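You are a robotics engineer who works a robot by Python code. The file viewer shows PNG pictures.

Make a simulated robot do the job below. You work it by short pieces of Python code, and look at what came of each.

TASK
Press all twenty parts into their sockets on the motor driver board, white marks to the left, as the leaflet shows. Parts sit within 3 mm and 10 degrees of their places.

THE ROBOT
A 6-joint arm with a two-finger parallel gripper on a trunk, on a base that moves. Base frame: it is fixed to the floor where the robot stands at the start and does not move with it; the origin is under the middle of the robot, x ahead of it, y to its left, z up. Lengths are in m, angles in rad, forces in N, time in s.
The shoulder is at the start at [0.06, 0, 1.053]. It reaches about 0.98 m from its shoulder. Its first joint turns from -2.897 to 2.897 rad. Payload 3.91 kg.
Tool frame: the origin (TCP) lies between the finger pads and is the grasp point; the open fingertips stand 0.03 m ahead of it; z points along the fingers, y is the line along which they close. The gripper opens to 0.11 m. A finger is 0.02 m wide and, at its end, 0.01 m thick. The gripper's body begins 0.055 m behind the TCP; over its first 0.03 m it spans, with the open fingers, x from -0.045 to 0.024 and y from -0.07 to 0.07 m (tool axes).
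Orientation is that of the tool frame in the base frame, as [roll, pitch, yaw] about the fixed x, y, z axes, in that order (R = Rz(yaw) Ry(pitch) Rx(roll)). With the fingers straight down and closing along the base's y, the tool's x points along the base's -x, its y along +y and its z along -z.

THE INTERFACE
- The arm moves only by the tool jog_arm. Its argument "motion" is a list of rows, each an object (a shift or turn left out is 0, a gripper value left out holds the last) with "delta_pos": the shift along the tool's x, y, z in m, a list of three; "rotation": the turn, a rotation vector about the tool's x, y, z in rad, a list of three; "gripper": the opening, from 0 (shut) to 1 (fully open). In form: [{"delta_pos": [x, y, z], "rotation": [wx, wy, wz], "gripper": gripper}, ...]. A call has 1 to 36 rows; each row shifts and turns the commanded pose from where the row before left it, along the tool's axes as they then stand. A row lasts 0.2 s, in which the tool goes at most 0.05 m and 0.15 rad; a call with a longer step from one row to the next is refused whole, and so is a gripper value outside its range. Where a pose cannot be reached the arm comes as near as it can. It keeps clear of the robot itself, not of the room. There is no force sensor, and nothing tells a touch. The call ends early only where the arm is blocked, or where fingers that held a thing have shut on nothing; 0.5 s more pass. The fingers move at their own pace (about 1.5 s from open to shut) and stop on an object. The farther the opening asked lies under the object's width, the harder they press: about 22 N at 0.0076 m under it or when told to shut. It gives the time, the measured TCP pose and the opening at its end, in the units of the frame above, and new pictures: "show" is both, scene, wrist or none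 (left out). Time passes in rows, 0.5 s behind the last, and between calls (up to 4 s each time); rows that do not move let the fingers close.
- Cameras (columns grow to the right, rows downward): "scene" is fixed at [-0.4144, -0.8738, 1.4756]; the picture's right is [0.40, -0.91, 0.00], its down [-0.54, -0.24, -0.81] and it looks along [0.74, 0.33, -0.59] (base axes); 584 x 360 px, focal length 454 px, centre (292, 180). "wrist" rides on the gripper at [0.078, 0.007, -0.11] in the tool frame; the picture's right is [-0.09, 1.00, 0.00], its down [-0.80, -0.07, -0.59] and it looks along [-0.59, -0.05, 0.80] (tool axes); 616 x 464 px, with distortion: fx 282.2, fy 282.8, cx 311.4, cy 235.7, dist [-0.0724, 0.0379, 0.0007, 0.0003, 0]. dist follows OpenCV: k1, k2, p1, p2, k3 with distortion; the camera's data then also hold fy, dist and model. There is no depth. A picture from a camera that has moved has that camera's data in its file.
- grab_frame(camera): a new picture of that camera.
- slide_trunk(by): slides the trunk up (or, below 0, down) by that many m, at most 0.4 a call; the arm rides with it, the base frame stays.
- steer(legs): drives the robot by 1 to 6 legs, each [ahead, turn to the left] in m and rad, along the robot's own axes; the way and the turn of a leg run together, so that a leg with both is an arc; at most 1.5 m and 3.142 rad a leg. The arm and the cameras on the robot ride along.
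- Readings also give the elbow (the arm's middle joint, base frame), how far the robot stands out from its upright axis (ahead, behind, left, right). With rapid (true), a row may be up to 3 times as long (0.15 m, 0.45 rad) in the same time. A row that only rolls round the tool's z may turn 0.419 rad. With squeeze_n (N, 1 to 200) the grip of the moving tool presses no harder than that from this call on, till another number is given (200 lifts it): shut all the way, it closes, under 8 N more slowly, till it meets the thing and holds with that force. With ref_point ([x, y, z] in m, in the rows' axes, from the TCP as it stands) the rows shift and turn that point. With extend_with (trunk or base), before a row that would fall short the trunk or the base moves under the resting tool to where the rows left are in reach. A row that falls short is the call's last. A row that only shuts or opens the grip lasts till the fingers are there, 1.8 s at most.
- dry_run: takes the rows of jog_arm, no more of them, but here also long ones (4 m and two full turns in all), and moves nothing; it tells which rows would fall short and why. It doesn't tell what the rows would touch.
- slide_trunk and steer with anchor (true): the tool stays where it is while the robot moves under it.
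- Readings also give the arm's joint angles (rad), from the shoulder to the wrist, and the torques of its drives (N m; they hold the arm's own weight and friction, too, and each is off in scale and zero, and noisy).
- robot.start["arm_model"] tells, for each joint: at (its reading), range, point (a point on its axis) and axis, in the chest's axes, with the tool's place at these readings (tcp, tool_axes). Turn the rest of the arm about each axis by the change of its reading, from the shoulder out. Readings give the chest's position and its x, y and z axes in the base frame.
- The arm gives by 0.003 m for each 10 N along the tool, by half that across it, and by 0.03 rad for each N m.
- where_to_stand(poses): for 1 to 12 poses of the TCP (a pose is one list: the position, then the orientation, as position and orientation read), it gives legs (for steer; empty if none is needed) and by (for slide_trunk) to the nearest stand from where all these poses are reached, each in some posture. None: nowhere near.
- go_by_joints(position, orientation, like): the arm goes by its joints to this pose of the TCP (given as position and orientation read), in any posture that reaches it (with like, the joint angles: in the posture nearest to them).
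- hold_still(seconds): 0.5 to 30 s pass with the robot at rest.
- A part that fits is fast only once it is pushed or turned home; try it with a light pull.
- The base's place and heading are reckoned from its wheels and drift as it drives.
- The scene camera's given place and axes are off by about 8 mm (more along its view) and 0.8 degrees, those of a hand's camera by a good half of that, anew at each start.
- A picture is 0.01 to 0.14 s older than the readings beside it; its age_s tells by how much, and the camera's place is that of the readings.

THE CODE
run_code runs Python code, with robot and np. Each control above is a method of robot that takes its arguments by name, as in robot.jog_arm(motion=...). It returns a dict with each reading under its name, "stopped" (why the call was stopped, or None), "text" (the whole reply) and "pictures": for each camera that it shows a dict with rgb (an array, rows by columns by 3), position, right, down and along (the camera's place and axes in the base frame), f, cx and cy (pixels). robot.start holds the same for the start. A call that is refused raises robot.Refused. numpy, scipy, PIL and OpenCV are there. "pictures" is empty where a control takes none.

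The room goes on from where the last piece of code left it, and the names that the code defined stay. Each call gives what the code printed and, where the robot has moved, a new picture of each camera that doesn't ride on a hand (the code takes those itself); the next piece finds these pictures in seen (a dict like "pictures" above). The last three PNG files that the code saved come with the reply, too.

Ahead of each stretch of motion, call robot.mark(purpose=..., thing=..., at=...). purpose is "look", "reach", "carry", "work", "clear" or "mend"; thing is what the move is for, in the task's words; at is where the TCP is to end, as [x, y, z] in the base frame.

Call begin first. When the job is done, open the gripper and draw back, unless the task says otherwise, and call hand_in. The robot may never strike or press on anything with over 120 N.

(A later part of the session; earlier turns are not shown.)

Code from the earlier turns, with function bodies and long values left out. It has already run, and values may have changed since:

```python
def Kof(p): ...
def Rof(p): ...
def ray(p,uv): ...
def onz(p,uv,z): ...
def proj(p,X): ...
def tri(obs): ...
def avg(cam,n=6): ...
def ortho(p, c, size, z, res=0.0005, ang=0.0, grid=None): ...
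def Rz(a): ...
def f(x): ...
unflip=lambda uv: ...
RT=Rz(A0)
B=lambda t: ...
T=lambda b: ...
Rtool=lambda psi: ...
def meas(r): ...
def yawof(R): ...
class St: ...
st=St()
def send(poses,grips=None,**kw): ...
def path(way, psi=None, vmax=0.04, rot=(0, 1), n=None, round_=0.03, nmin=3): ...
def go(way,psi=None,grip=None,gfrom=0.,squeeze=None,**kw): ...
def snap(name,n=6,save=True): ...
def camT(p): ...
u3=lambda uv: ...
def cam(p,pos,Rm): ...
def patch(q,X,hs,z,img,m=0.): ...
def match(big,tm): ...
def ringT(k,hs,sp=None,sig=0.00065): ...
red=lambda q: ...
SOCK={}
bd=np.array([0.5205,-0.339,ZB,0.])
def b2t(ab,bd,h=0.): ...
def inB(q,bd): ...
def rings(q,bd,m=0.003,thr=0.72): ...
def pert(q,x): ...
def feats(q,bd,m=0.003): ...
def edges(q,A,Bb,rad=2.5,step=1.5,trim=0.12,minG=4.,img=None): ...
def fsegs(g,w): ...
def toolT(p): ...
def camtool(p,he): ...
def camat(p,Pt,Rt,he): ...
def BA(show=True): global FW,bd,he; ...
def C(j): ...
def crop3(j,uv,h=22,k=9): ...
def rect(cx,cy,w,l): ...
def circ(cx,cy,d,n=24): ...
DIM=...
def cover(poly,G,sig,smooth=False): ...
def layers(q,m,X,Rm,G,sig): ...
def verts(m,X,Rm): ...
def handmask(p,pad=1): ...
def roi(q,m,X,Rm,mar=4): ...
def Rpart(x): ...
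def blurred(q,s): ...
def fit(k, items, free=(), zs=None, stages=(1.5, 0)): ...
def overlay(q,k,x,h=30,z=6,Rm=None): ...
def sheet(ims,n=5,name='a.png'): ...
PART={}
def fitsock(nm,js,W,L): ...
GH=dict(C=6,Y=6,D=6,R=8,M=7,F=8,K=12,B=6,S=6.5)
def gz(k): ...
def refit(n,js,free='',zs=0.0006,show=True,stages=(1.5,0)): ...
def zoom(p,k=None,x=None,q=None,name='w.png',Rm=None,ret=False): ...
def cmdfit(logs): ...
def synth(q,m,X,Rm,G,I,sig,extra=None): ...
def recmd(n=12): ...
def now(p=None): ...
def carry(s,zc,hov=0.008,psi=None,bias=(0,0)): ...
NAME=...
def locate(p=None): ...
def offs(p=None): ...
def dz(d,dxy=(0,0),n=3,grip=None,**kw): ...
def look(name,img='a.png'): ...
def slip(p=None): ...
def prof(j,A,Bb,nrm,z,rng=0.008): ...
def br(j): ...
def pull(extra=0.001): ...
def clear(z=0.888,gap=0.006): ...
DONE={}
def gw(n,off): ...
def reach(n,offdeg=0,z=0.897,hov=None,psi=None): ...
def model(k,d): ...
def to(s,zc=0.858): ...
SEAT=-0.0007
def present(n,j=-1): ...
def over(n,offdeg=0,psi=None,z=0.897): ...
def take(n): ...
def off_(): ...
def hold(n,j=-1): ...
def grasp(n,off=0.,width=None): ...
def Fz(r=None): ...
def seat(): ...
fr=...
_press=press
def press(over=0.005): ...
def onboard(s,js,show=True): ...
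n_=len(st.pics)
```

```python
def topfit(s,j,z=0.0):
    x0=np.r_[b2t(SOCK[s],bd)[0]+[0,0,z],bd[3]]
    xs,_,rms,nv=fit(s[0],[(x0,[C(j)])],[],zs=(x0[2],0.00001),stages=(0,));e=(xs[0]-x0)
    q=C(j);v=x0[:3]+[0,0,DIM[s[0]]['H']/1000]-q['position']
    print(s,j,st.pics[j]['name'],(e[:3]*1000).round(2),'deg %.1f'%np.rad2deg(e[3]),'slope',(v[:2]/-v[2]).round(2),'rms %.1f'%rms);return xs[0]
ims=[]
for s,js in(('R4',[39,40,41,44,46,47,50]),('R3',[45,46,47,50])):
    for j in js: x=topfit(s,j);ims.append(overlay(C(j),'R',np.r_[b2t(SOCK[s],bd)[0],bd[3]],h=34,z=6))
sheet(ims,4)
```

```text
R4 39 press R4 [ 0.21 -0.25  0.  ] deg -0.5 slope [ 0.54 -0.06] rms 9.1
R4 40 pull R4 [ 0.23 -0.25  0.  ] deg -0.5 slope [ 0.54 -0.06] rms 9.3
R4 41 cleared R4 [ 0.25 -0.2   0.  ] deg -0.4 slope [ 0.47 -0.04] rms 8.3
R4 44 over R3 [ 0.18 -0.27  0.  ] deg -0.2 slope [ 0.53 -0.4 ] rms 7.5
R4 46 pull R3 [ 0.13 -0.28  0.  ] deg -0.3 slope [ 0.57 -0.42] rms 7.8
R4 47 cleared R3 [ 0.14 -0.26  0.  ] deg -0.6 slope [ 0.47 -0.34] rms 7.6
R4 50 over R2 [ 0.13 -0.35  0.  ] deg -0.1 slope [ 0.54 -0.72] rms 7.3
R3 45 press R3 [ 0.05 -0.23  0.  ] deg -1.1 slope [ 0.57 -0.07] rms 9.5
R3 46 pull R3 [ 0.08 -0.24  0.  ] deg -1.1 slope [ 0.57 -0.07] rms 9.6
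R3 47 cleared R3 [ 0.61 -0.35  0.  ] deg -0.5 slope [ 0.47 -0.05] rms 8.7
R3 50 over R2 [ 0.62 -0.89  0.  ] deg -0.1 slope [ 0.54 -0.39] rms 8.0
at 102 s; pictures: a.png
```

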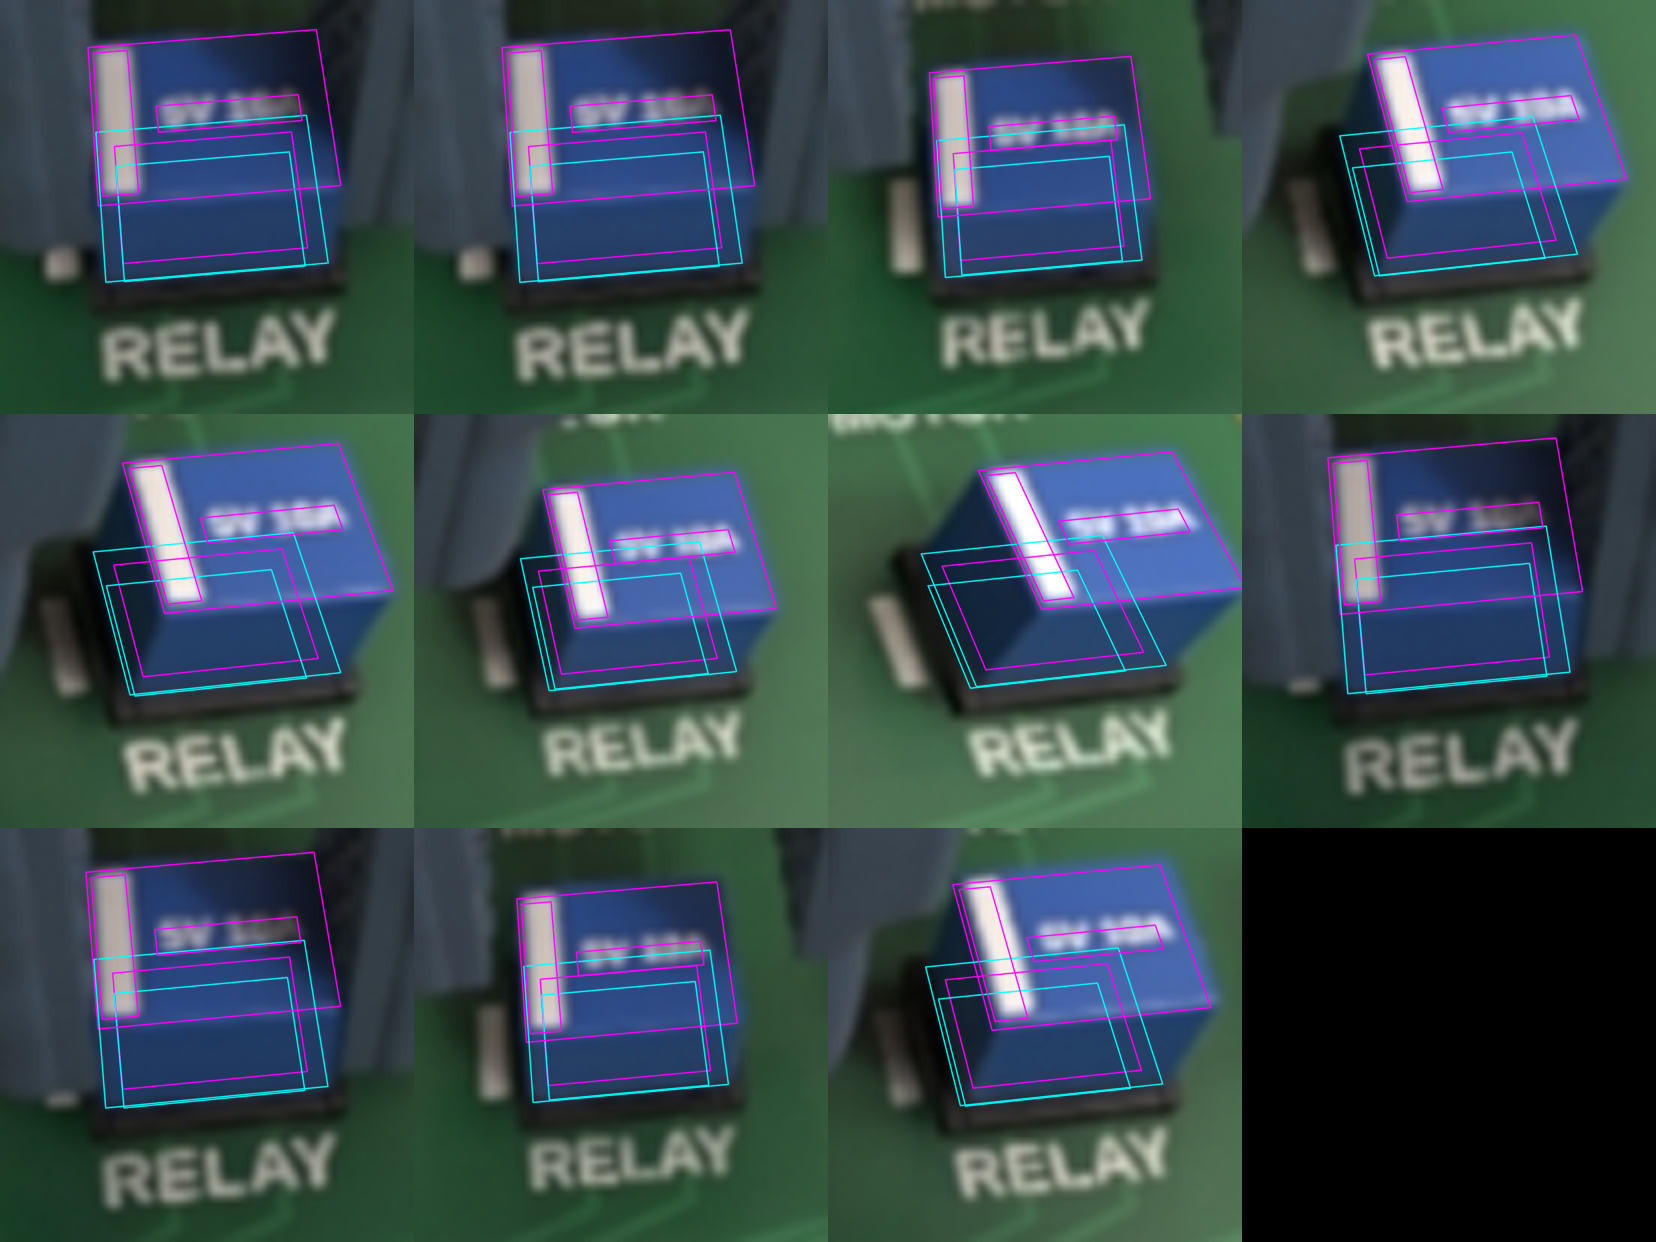

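```python
for s,js in(('C0',[14,15,16,17,26,32,50]),('Y0',[21,22,23,26,32,35]),('D0',[27,28,29,32,38,44,50]),('D1',[33,34,35,38,44,50])):
    for j in js: x=topfit(s,j)
    print()
onboard('C0',[17,26,32,50]);onboard('Y0',[23,26,32,35]);onboard('D0',[29,32,44,50]);onboard('D1',[35,38,44,50])
```

```text
C0 14 regrip C0 [0.53 0.17 0.  ] deg -0.9 slope [ 0.54 -0.06] rms 7.7
C0 15 press C0 [ 0.39 -0.22  0.  ] deg -0.7 slope [ 0.54 -0.06] rms 7.6
C0 16 pull C0 [ 0.37 -0.23  0.  ] deg -0.7 slope [ 0.54 -0.06] rms 7.6
C0 17 cleared C0 [ 0.08 -0.07  0.  ] deg -0.5 slope [ 0.46 -0.04] rms 6.8
C0 26 over D0 [0.16 0.03 0.  ] deg -0.1 slope [0.51 0.41] rms 5.6
C0 32 over D1 [0.23 0.12 0.  ] deg 0.3 slope [0.52 0.72] rms 6.1
C0 50 over R2 [0.23 0.07 0.  ] deg 0.3 slope [0.22 0.49] rms 7.1

Y0 21 press Y0 [-0.1   0.13 -0.  ] deg 0.4 slope [0.06 0.55] rms 11.6
Y0 22 pull Y0 [ 0.31  0.24 -0.  ] deg 0.7 slope [0.06 0.54] rms 11.5
Y0 23 cleared Y0 [-0.17  0.16 -0.  ] deg -0.4 slope [0.06 0.45] rms 10.5
Y0 26 over D0 [-0.09 -0.19 -0.  ] deg 0.0 slope [ 0.22 -0.74] rms 10.6
Y0 32 over D1 [-0.18 -0.21 -0.  ] deg -0.1 slope [ 0.23 -0.43] rms 11.3
Y0 35 cleared D1 [-0.06 -0.21 -0.  ] deg 0.0 slope [ 0.22 -0.39] rms 10.9

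D0 27 press D0 [-0.2  -0.01 -0.  ] deg 0.7 slope [ 0.54 -0.05] rms 7.7
D0 28 pull D0 [-0.19 -0.02 -0.  ] deg 0.7 slope [ 0.53 -0.05] rms 7.7
D0 29 cleared D0 [-0.2   0.06 -0.  ] deg 0.5 slope [ 0.44 -0.05] rms 8.7
D0 32 over D1 [-0.4   0.11 -0.  ] deg 0.1 slope [0.52 0.26] rms 11.3
D0 38 over R4 [-0.1  -0.22  0.  ] deg 0.2 slope [0.2  0.66] rms 16.1
D0 44 over R3 [-0.06  0.09 -0.  ] deg 0.6 slope [0.21 0.34] rms 18.5
D0 50 over R2 [-0.   -0.01 -0.  ] deg 0.5 slope [0.22 0.03] rms 15.1

D1 33 press D1 [-0.49  0.23 -0.  ] deg -0.2 slope [ 0.56 -0.07] rms 8.0
D1 34 pull D1 [-0.43  0.17 -0.  ] deg -0.2 slope [ 0.55 -0.07] rms 7.6
D1 35 cleared D1 [-0.18  0.07 -0.  ] deg 0.0 slope [ 0.46 -0.06] rms 8.1
D1 38 over R4 [-0.07  0.09 -0.  ] deg -0.2 slope [0.2  0.34] rms 18.3
D1 44 over R3 [ 0.03 -0.02 -0.  ] deg -0.4 slope [0.21 0.03] rms 15.1
D1 50 over R2 [-0.04  0.09 -0.  ] deg -0.5 slope [ 0.22 -0.28] rms 10.1

C0 off seat mm [ 0.04 -0.14  1.03] deg 0.1 views 4 rms 6.5
Y0 off seat mm [-0.16 -0.09  0.92] deg -0.0 views 4 rms 11.0
D0 off seat mm [-0.06  0.05  0.62] deg 0.6 views 4 rms 14.8
D1 off seat mm [0.01 0.03 0.49] deg -0.3 views 4 rms 14.0
at 102 s; pictures: none, as the robot has not moved
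```

```python
def seat():
    h=st.pics[-1];f0=(h['tP']-T(h['cP']))[2]
    e,ya=press();F=Fz();print('press force %.1f N'%F)
    if e[2]>0.0006 or np.linalg.norm(e[:2])>0.0015: print('NOT DOWN');return False
    p=st.pics[-1];lag=(p['tP']-T(p['cP']))[2];neutral=0.35*(lag-f0)+0.65*F*0.00032
    e2,_=pull(neutral+0.0007-lag-0.0002);print('pull force %.1f N'%-Fz())
    if e2[2]-e[2]<0.0003 and -Fz()<1.3:
        dz((2.6+Fz())*0.0003,n=1);e2,_=look('pull '+st.s);print('pull force %.1f N'%-Fz())
    ok=e2[2]-e[2]<0.0003 and -Fz()>=1.3;print('FAST' if ok else 'LOOSE','rise %.2f mm'%((e2[2]-e[2])*1000));return ok
def clear(z=0.888,gap=0.007):
    c=T(st.P);robot.mark(purpose='clear',thing=NAME[st.s[0]],at=list(B([c[0],c[1],z])))
    rel=(st.P+[0,0,np.clip(Fz()*0.0003,-0.0015,0)],st.R);g=max(st.last['opening']+gap,0.015)
    r=send([rel,rel]+path([[c[0],c[1],z]],n=2),[g,g,None,None]) if False else send([rel,rel]+path([[c[0],c[1],z]],n=2),[None,g,None,None])
    DONE[st.s]=st.hn;return r
def off_(z=0.888):
    clear(z);p=snap('cleared '+st.s,save=False);locate();x=topfit(st.s,len(st.pics)-1);x0=b2t(SOCK[st.s],bd)[0]
    v=(x0-C(-1)['position'])[:2];up=(x[:2]-x0[:2])@v/np.linalg.norm(v);zoom(p,st.s[0],np.r_[x0,bd[3]],name='a.png')
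    assert up<0.00042,'part may have risen'
ok=seat()
if ok: off_()
```

```text
part - seat mm [0.32 0.42 5.78] yaw deg 0.09
t102.9 at [ 0.5489 -0.3387  0.8642] yaw -0.9 err mm [0.8 0.6 4.3] mrad [ 0.5 -4.   2.1] open 0.0198 chest z 1.0532 
torques [0.76, -12.2, 0.54, -2.77, 0.01, 0.34, 0.03]
pic 51 press R2
locate 21 of 21 med px 0.14 vs reading [ 0.3  0.3 -0.2 -1.4 -0.3 -0.3] vs cmd [0.85 0.2  3.39]
part - seat mm [ 0.76 -0.25 -0.89] yaw deg 0.09
slip (side, up) mm [-0.01  0.1 ] rms 6.7
press force 12.1 N
t103.7 at [ 0.549  -0.3386  0.8642] yaw -0.9 err mm [ 0.8  0.6 -0.6] mrad [ 0.5 -3.   2.1] open 0.0198 chest z 1.0528 
torques [0.19, -19.21, 0.59, -7.33, -0.04, 0.12, 0.07]
pic 52 pull R2
locate 20 of 20 med px 0.14 vs reading [ 0.3  0.3 -0.3 -1.4 -0.3 -0.6] vs cmd [ 0.93  0.2  -1.51]
part - seat mm [ 0.77 -0.24 -0.89] yaw deg 0.07
pull force 2.4 N
FAST rise -0.01 mm
t105.1 at [ 0.5476 -0.3403  0.8873] yaw -0.9 err mm [-0.5 -1.1 -0.7] mrad [ 2.5 -4.   2.1] open 0.0273 chest z 1.0529 
pic 53 cleared R2
locate 21 of 21 med px 0.14 vs reading [-0.5  0.3 -0.3 -0.8 -0.3  0. ] vs cmd [-1.47 -0.74 -0.48]
R2 53 cleared R2 [ 0.12 -0.16  0.  ] deg -1.2 slope [ 0.49 -0.05] rms 8.1
at 105 s; pictures: scene, a.png
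```

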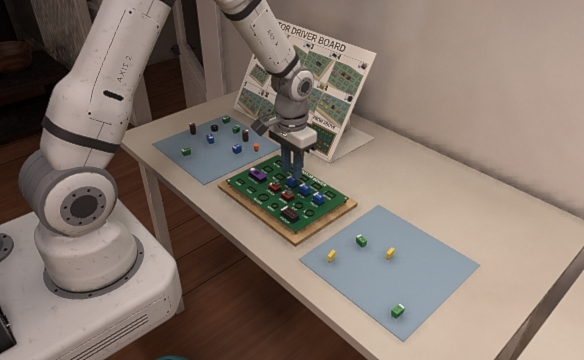

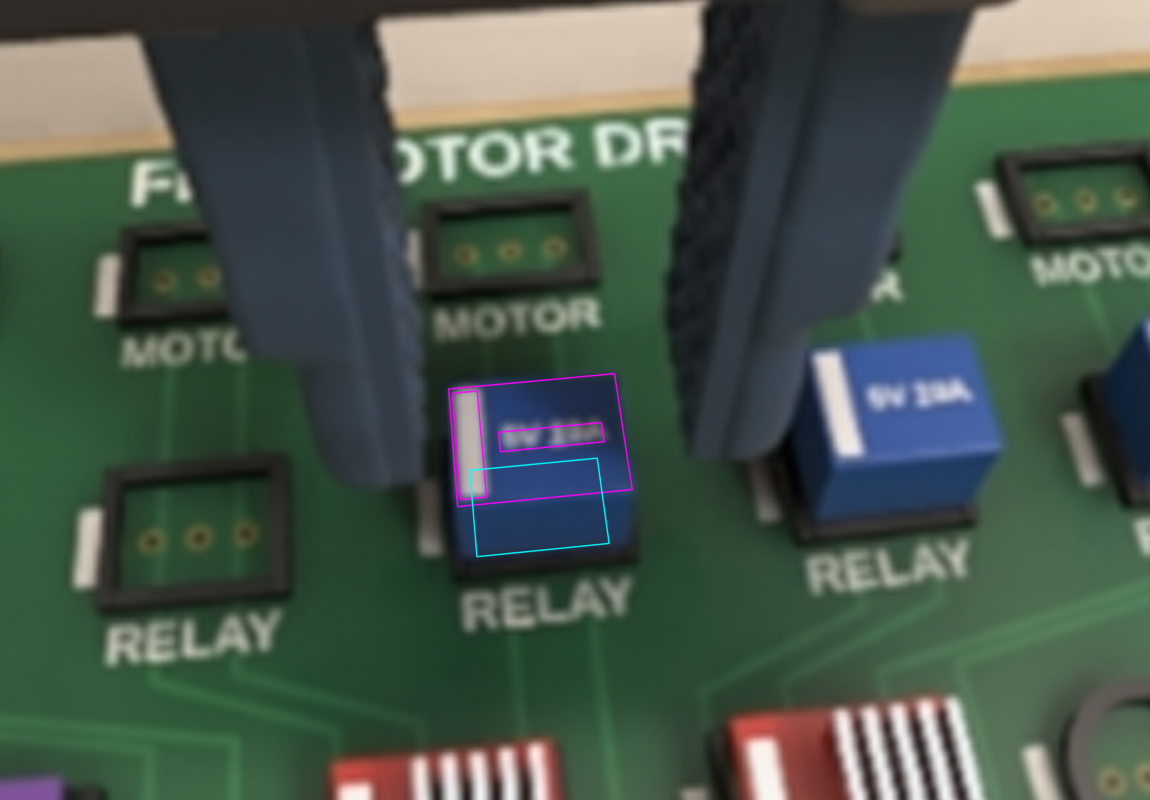

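```python
for k in GH: GH[k]-=0.5
ZM=0.8003;SEAT=0.0001
for n in PART: PART[n][2]=ZM
def seat():
    h=st.pics[-1];f0=(h['tP']-T(h['cP']))[2]
    e,ya=press();F=Fz();print('press force %.1f N'%F)
    if e[2]>0.0011 or np.linalg.norm(e[:2])>0.0015: print('NOT DOWN');return False
    return trypull(e,f0)
def trypull(e,f0):
    F=Fz();p=st.pics[-1];lag=(p['tP']-T(p['cP']))[2];neutral=0.35*(lag-f0)+0.65*F*0.00032
    e2,_=pull(neutral+0.0007-lag-0.0002);print('pull force %.1f N'%-Fz())
    if e2[2]-e[2]<0.0003 and -Fz()<1.3:
        dz((2.6+Fz())*0.0003,n=1);e2,_=look('pull '+st.s);print('pull force %.1f N'%-Fz())
    ok=e2[2]-e[2]<0.0003 and -Fz()>=1.3;print('FAST' if ok else 'LOOSE','rise %.2f mm'%((e2[2]-e[2])*1000));return ok
X=b2t(SOCK['R3'],bd)[0]+[0,0,0.0014];g=X+[0,0,0.0415]
robot.mark(purpose='mend',thing='relay that has risen in its socket',at=list(B(g)))
ps=path([[g[0],g[1],0.888],g],0.,n=7,round_=0.012);st.psi=0.
r=send(ps+[ps[-1]]*2,[0.031]+[None]*7+[0])
p=snap('grip Rb',save=False);locate();st.s='R3';PART['Rb']=topfit('R3',len(st.pics)-1,0.0015);hold('Rb');print(r['joint torques'])
r=dz(0.006,n=2);st.log[-1]['contact']=False;st.free=r['joint torques'];e,ya=look('over R3');slip()
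```

```text
t107.4 at [ 0.5455 -0.3839  0.8655] yaw 0.1 err mm [-2.4 -0.9  0.7] mrad [ 2.6 -1.   1.3] open 0.0199 chest z 1.0529 
pic 54 grip Rb
locate 22 of 22 med px 0.11 vs reading [ 1.1  0.2 -0.4 -1.  -1.4  0.6] vs cmd [-0.38 -0.3   0.25]
R3 54 grip Rb [-0.07 -0.53  0.  ] deg -0.1 slope [ 0.57 -0.05] rms 10.3
in hand [-0.21 -0.29 41.65] -0.09
[0.35, -18.8, 0.64, -6.94, -0.01, 0.11, 0.03]
t108.1 at [ 0.5478 -0.3834  0.8694] yaw 0.1 err mm [-0.1 -0.4 -1.4] mrad [ 2.6 -1.   1.3] open 0.0199 chest z 1.0529 
torques [0.08, -18.45, 0.39, -7.06, -0.02, 0.17, 0.04]
pic 55 over R3
locate 23 of 23 med px 0.14 vs reading [-0.4 -0.1  0.4 -0.9 -1.1 -0.1] vs cmd [-0.25 -0.26 -0.37]
part - seat mm [ 0.06 -0.48  6.89] yaw deg -0.05
slip (side, up) mm [ 0.   -0.01] rms 0.9
at 108 s; pictures: scene, a.png
```

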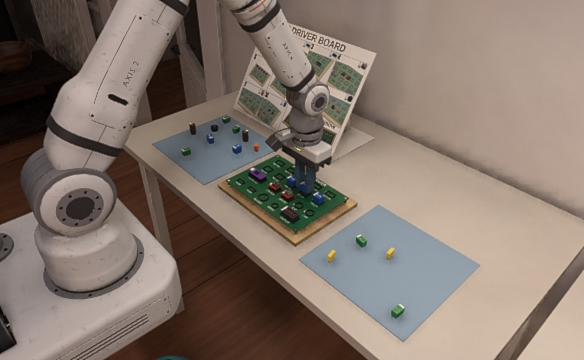

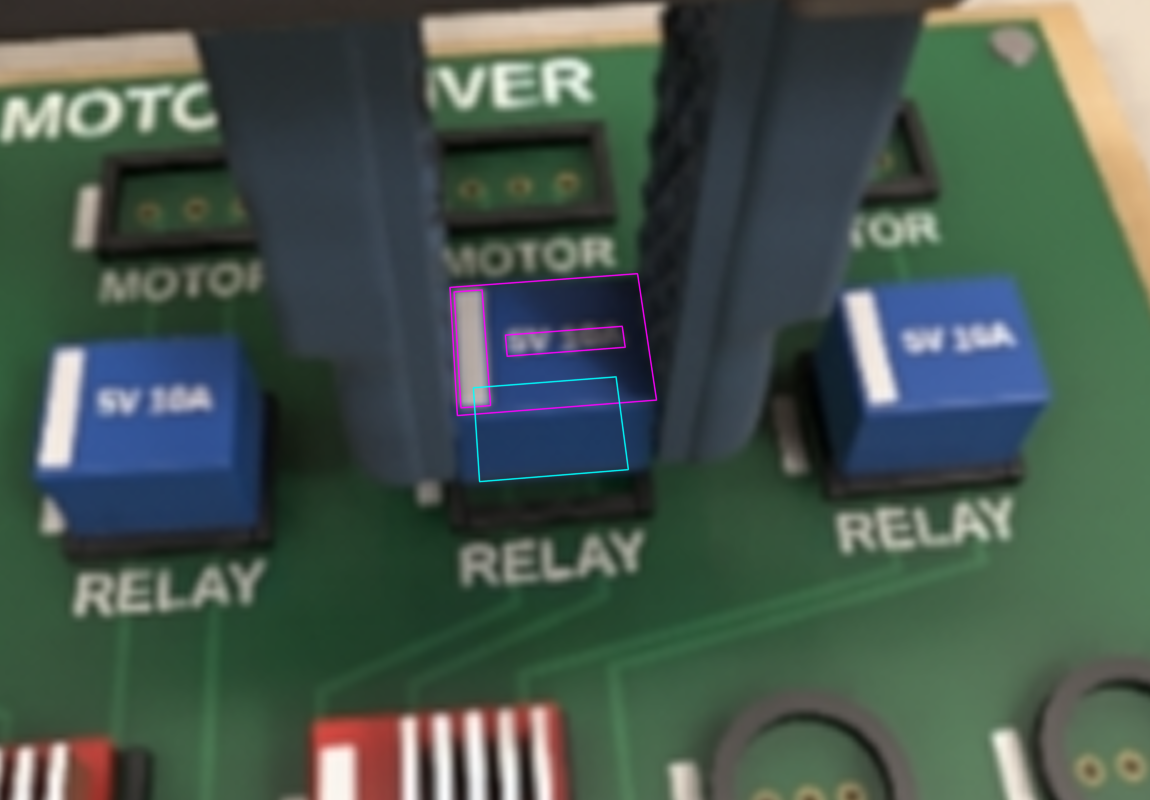

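```python
st.hp[1]=0
_hold=hold
def hold(n,j=-1):
    _hold(n,j);assert abs(st.hp[1])<0.0009;st.hp[1]=0
    if n[0] in'RMF':
        q=np.round(st.hyaw/(np.pi/2))*np.pi/2
        if abs(st.hyaw-q)<0.03: st.hR=st.hR@Rz(q-st.hyaw);st.hyaw=q
ok=seat()
if ok: off_()
```

```text
part - seat mm [ 0.06 -0.19  6.89] yaw deg -0.05
t109.3 at [ 0.5485 -0.3838  0.8638] yaw 0.2 err mm [ 0.6 -0.9  4.8] mrad [ 3.6 -2.   3.3] open 0.0199 chest z 1.0539 
torques [0.54, -11.65, 0.63, -4.65, 0.1, -0.37, 0.01]
pic 56 press R3
locate 22 of 22 med px 0.12 vs reading [-0.2 -0.3 -0.3 -3.3 -1.8 -0.4] vs cmd [-0.29 -0.2   4.82]
part - seat mm [0.   0.04 0.28] yaw deg -0.05
slip (side, up) mm [-0. -0.] rms 0.8
press force 15.5 N
t110.0 at [ 0.5487 -0.3838  0.8638] yaw 0.1 err mm [ 0.8 -1.  -0.9] mrad [ 3.6 -1.   1.3] open 0.0199 chest z 1.0526 
torques [0.25, -20.51, 0.63, -7.13, 0.0, 0.2, 0.06]
pic 57 pull R3
locate 22 of 22 med px 0.12 vs reading [-0.2 -0.3 -0.4 -3.  -1.5  0.4] vs cmd [-0.22 -0.22 -0.91]
part - seat mm [0.   0.04 0.29] yaw deg -0.05
pull force 4.6 N
FAST rise 0.01 mm
t111.5 at [ 0.5469 -0.381   0.8888] yaw 0.2 err mm [-1.   1.8  0.8] mrad [ 2.6 -1.   4.3] open 0.0268 chest z 1.0528 
pic 58 cleared R3
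locate 22 of 22 med px 0.13 vs reading [-0.3 -0.7 -0.1 -1.3 -1.3 -0.6] vs cmd [-1.73  1.25  0.43]
R3 58 cleared R3 [ 0.1  -0.15  0.  ] deg -0.1 slope [ 0.49 -0.06] rms 9.2
at 111 s; pictures: scene, a.png
```

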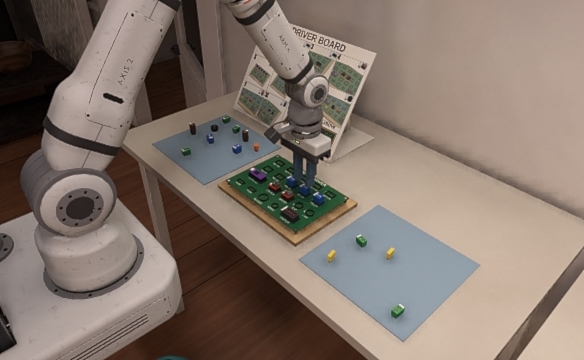

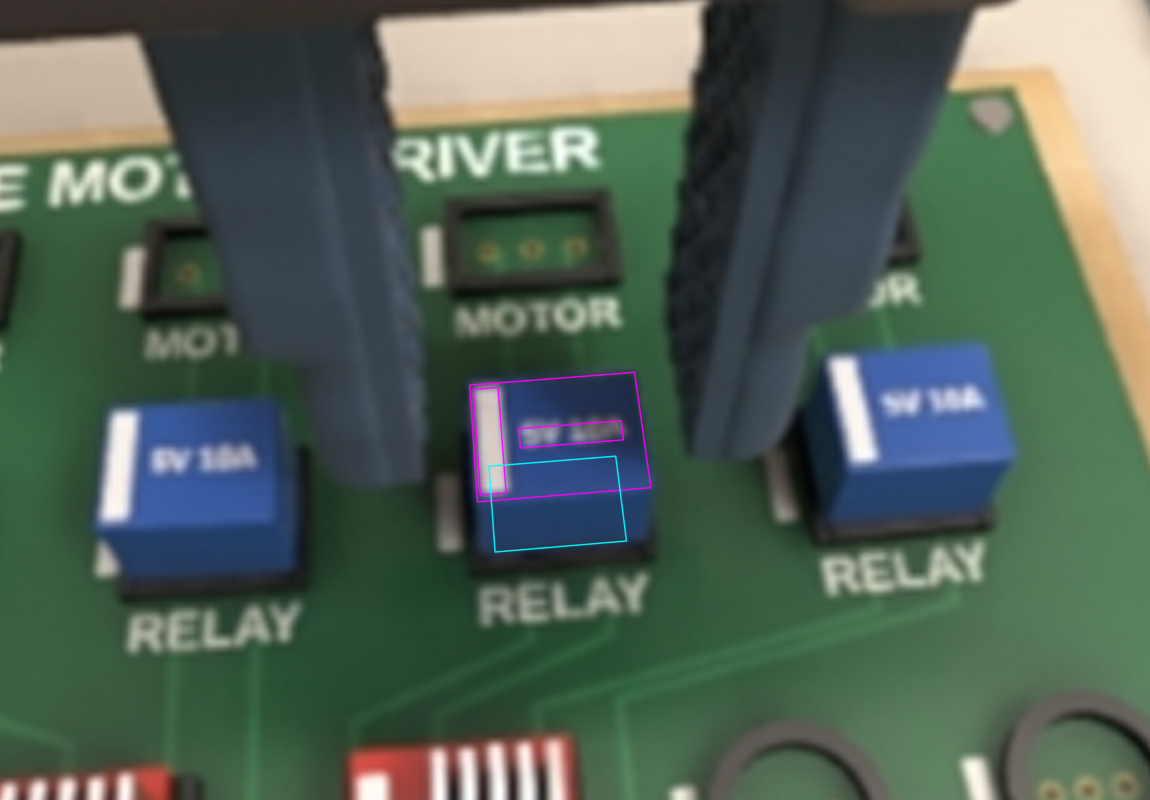

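```python
def trypull(e,f0):
    F=Fz();p=st.pics[-1];lag=(p['tP']-T(p['cP']))[2];neutral=0.3*(lag-f0)+0.7*F*0.00031
    e2,_=pull(neutral+0.0006-lag-0.0002);print('pull force %.1f N'%-Fz())
    if e2[2]-e[2]<0.0003 and -Fz()<1.3:
        dz((2.6+Fz())*0.0003,n=1);e2,_=look('pull '+st.s);print('pull force %.1f N'%-Fz())
    ok=e2[2]-e[2]<0.0003 and -Fz()>=1.3;print('FAST' if ok else 'LOOSE','rise %.2f mm'%((e2[2]-e[2])*1000));return ok
refit('Rd',[7,17]);refit('Re',[18,19]);refit('Me',[18,19]);refit('Mc',[0,18]);refit('Md',[1,17])
over('Rd');take('Rd');to('R1',0.86)
```

```text
Rd [ 0.5583 -0.1073  0.8007] 92.2 moved [-1.7 -0.7  0.4] {} 6.0 2
Re [ 0.5356 -0.0136  0.7992] 165.0 moved [-1.  -0.5 -1.1] {} 7.3 2
Me [ 0.4501 -0.0232  0.7981] 82.0 moved [-1.6 -0.2 -2.2] {} 10.1 2
Mc [0.6361 0.0492 0.8008] 88.6 moved [-0.8 -0.1  0.5] {} 6.2 2
Md [ 0.6232 -0.0184  0.8002] -74.4 moved [-2.  -0.9 -0.1] {} 7.4 2
t114.8 at [ 0.5581 -0.1068  0.8606] yaw 92.1 err mm [-0.1  0.6 -0.7] mrad [ 0.  -0.6 -1. ] open 0.034 chest z 1.0528 
pic 59 over Rd
Rd [ 0.5584 -0.1069  0.8003] 92.3 moved [ 0.1  0.5 -0.4] {} 7.5 1
part colour [ 40.  67. 121.] around [77. 86. 95.]
t116.7 at [ 0.5583 -0.1072  0.8415] yaw 92.4 err mm [-0.1 -0.2 -0.3] mrad [-1.1  1.5  1.3] open 0.0199 chest z 1.0528 
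pic 60 grip Rd
Rd [ 0.5584 -0.107   0.8003] 93.8 moved [ 0.3 -0.1 -0. ] {} 8.3 1
in hand [-0.44 -0.33 40.71] 1.45
t120.6 at [ 0.5465 -0.2957  0.8684] yaw 0.1 err mm [-0.9 -0.7 -1.4] mrad [1.6 1.  1.4] open 0.0199 chest z 1.0528 
pic 61 over R1
locate 22 of 22 med px 0.17 vs reading [-0.  -0.3 -0.1  0.5  0.1 -0.7] vs cmd [-1.33 -0.54 -1.44]
part - seat mm [-1.33 -0.43  5.76] yaw deg 0.02
slip (side, up) mm [-0.06 -0.02] rms 12.9
torques [-0.07, -19.08, 0.8, -6.44, -0.03, 0.09, 0.07]
at 121 s; pictures: scene, b.png, w.png, a.png
```

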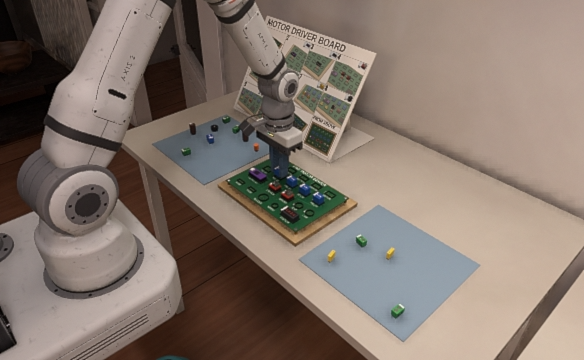

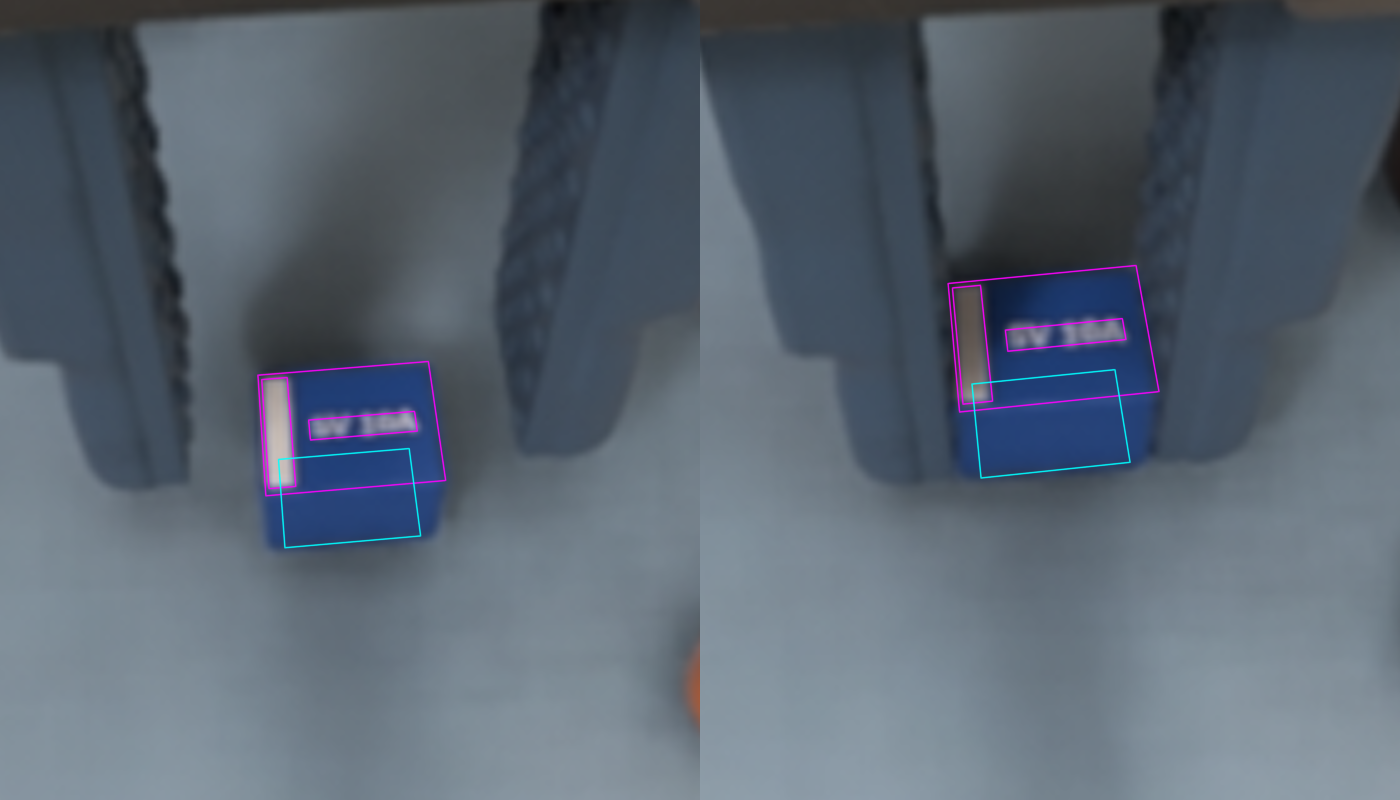

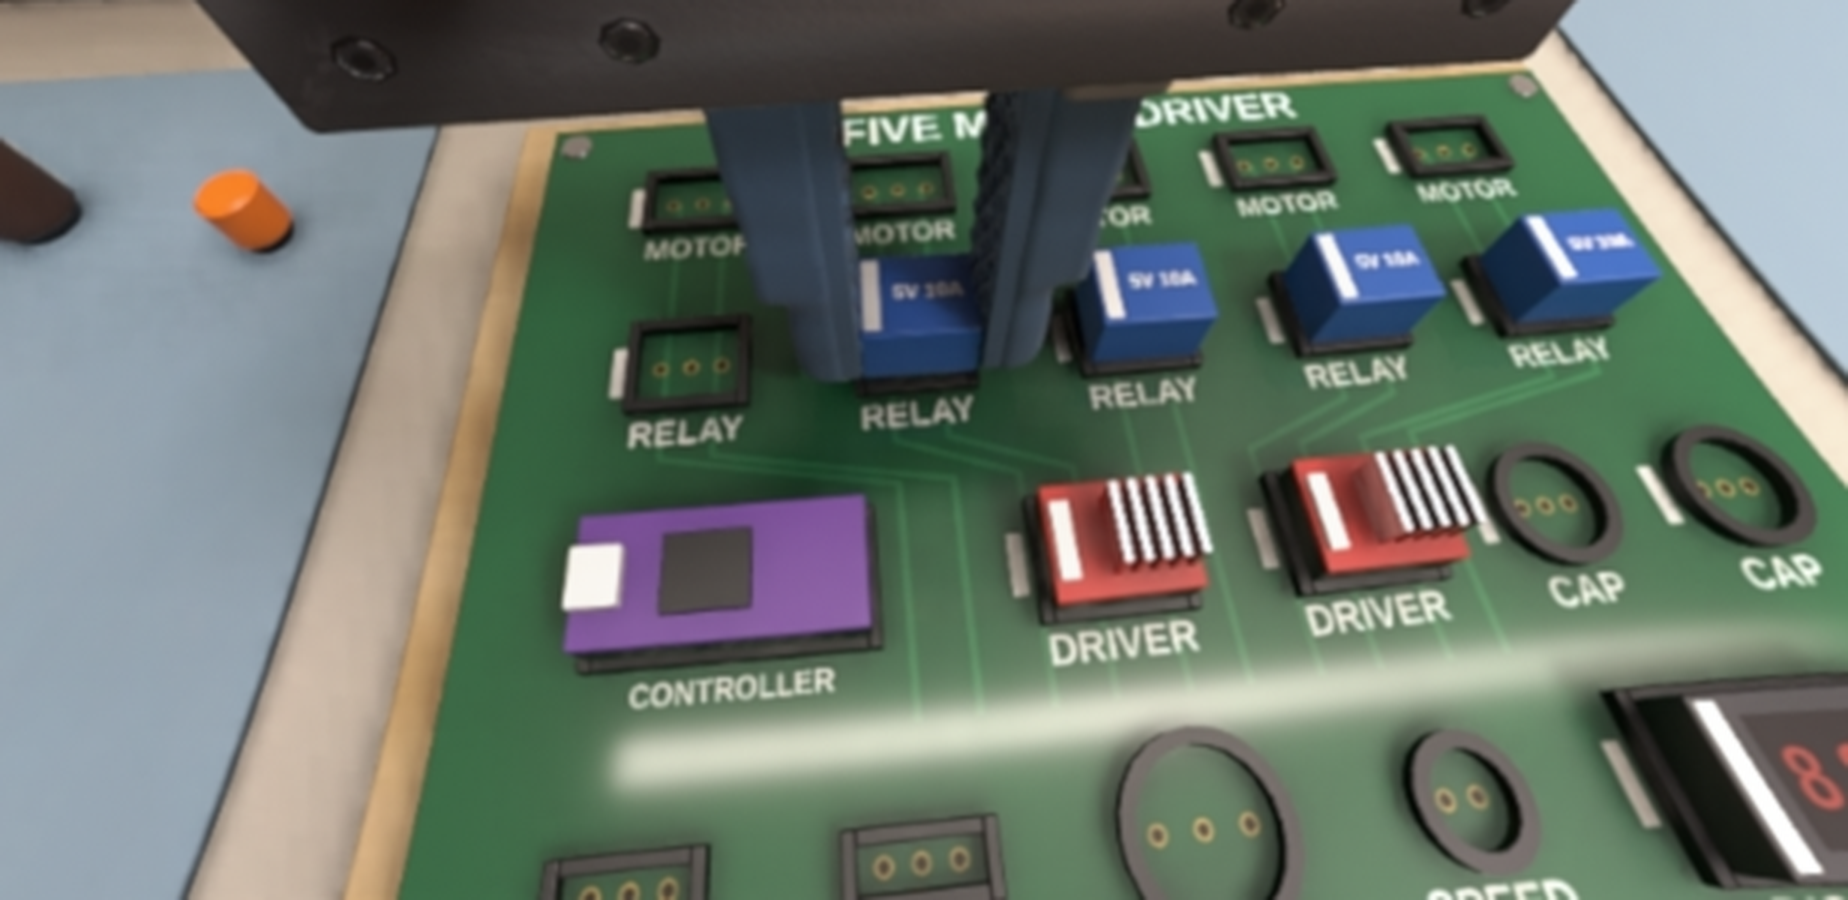

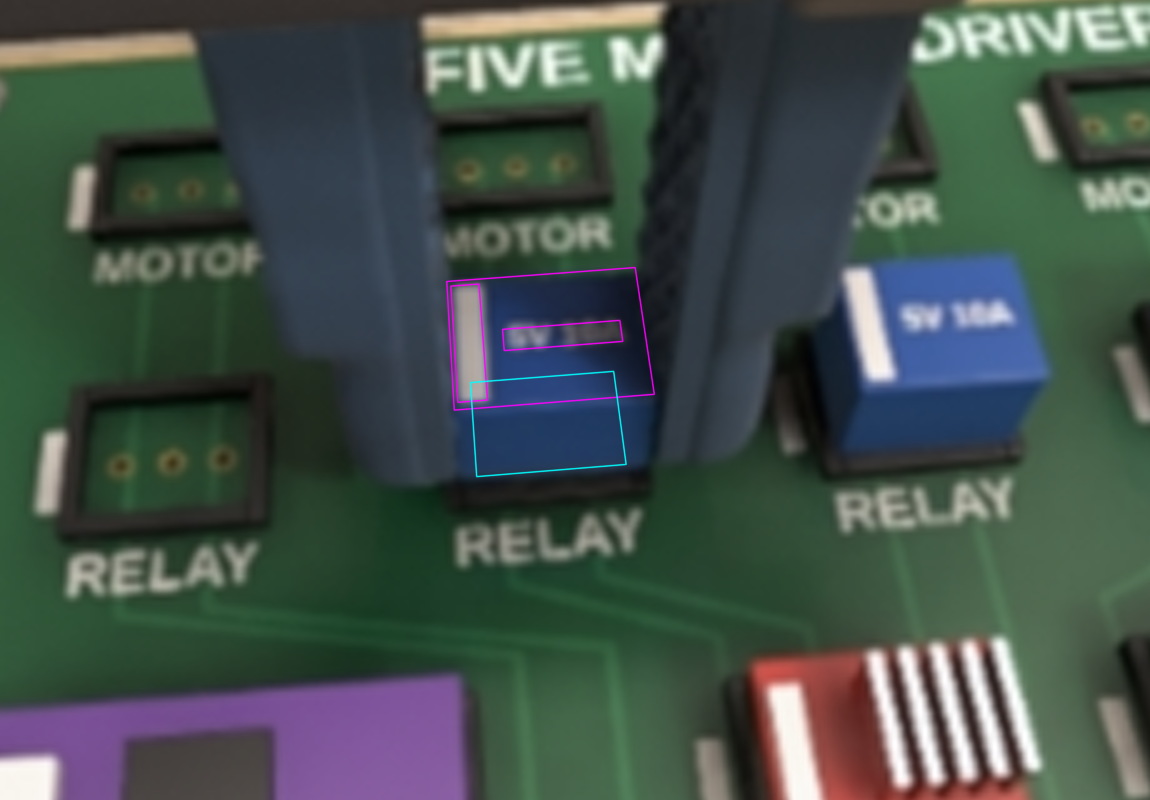

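```python
def press(over=0.005):
    e,ya,X,Rm=offs();assert np.linalg.norm(e[:2])<0.004 and 0.005<e[2]<0.011,e
    if st.s[0] in'BS' or abs(ya)<0.006: ya=0
    assert abs(ya)<0.06
    robot.mark(purpose='work',thing='press the %s into its socket'%NAME[st.s[0]],at=list(B(now()[0]-e+[0,0,SEAT])))
    c=T(st.P);h=e[2];Rn=Rz(-ya)@st.R;st.psi-=ya
    ps=[(B(c+[-e[0]*f,-e[1]*f,z-h]),Rn) for f,z in [(0.85,max(h-0.0015,0.0054)),(0.95,0.0044),(0.95,0.0012),(0.95,SEAT-over/2),(0.95,SEAT-over)]]
    r=send(ps);st.log[-1]['contact']=True;print('torques',r['joint torques'])
    o=look('press '+st.s);slip();return o
def to(s,zc=0.86):
    r=carry(s,zc,hov=0.008,psi=getattr(st,'ppsi',None));st.ppsi=None
    p=snap('over '+s);locate();e,ya,X,Rm=offs();zoom(p,s[0],X,Rm=Rm,name='a.png');slip();print('torques',r['joint torques']);st.free=r['joint torques']
assert seat()
off_();over('Re',-90);take('Re');to('R0')
```

```text
part - seat mm [-1.33 -0.43  5.76] yaw deg 0.02
t121.8 at [ 0.5466 -0.2956  0.8633] yaw 0.1 err mm [-2.1 -1.   4.2] mrad [1.6 1.  1.4] open 0.0199 chest z 1.0529 
torques [1.15, -13.38, 0.61, -5.58, -0.33, -0.7, 0.07]
pic 62 press R1
locate 22 of 22 med px 0.16 vs reading [ 0.  -0.1  0.1 -0.   0.3  0.4] vs cmd [-1.08 -0.45  3.95]
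part - seat mm [0.15 0.03 0.49] yaw deg 0.09
slip (side, up) mm [-0.04 -0.01] rms 12.5
press force 13.8 N
t122.5 at [ 0.5466 -0.2956  0.8633] yaw 0.1 err mm [-2.1 -1.  -1.1] mrad [1.6 1.  1.4] open 0.0199 chest z 1.052 
torques [0.84, -20.18, 0.61, -7.45, 0.03, -0.02, 0.08]
pic 63 pull R1
locate 22 of 22 med px 0.16 vs reading [-0.  -0.   0.1 -0.7  0.4  0.5] vs cmd [-1.07 -0.39 -1.26]
part - seat mm [0.15 0.04 0.5 ] yaw deg 0.10
pull force 2.1 N
FAST rise 0.01 mm
t124.1 at [ 0.5473 -0.2955  0.8878] yaw 0.1 err mm [-1.4 -0.9 -0.2] mrad [1.6 1.  1.4] open 0.0269 chest z 1.0521 
pic 64 cleared R1
locate 19 of 19 med px 0.15 vs reading [ 0.3 -0.1  0.4 -0.2  0.  -0.2] vs cmd [-0.35 -0.89  0.04]
R1 64 cleared R1 [ 0.23 -0.1   0.  ] deg -0.6 slope [ 0.48 -0.04] rms 8.0
t126.9 at [ 0.5343 -0.0137  0.8607] yaw 74.9 err mm [-1.3 -0.2 -0.6] mrad [ 2.2 -3.3 -3.3] open 0.0299 chest z 1.0521 
pic 65 over Re
Re [ 0.5346 -0.0138  0.8003] 164.6 moved [-1.  -0.2  1.1] {} 6.1 1
part colour [ 46.  75. 133.] around [74. 82. 92.]
t128.7 at [ 0.5351 -0.012   0.8404] yaw 74.9 err mm [ 0.2  1.5 -1.4] mrad [ 2.2 -3.3  2.8] open 0.015 chest z 1.0521 
pic 66 grip Re
Re [ 0.5347 -0.014   0.8003] 165.2 moved [-0.2 -0.1 -0. ] {} 8.1 1
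in hand [ 1.85  0.13 39.92] 90.33
t135.2 at [ 0.5477 -0.2532  0.8681] yaw -90.1 err mm [-0.2 -0.3 -1.7] mrad [ 1.   2.6 -1.8] open 0.015 chest z 1.0521 
pic 67 over R0
locate 4 of 4 med px 0.19 vs reading [-0.5  0.3  1.5  0.6  2.5  0.4] vs cmd [-0.21  0.18 -0.02]
part - seat mm [-0.44  0.21  7.98] yaw deg -0.16
slip (side, up) mm [-0.05 -0.01] rms 18.5
torques [0.75, -19.61, 0.59, -6.73, -0.06, 0.2, 0.02]
at 135 s; pictures: scene, b.png, w.png, a.png
```

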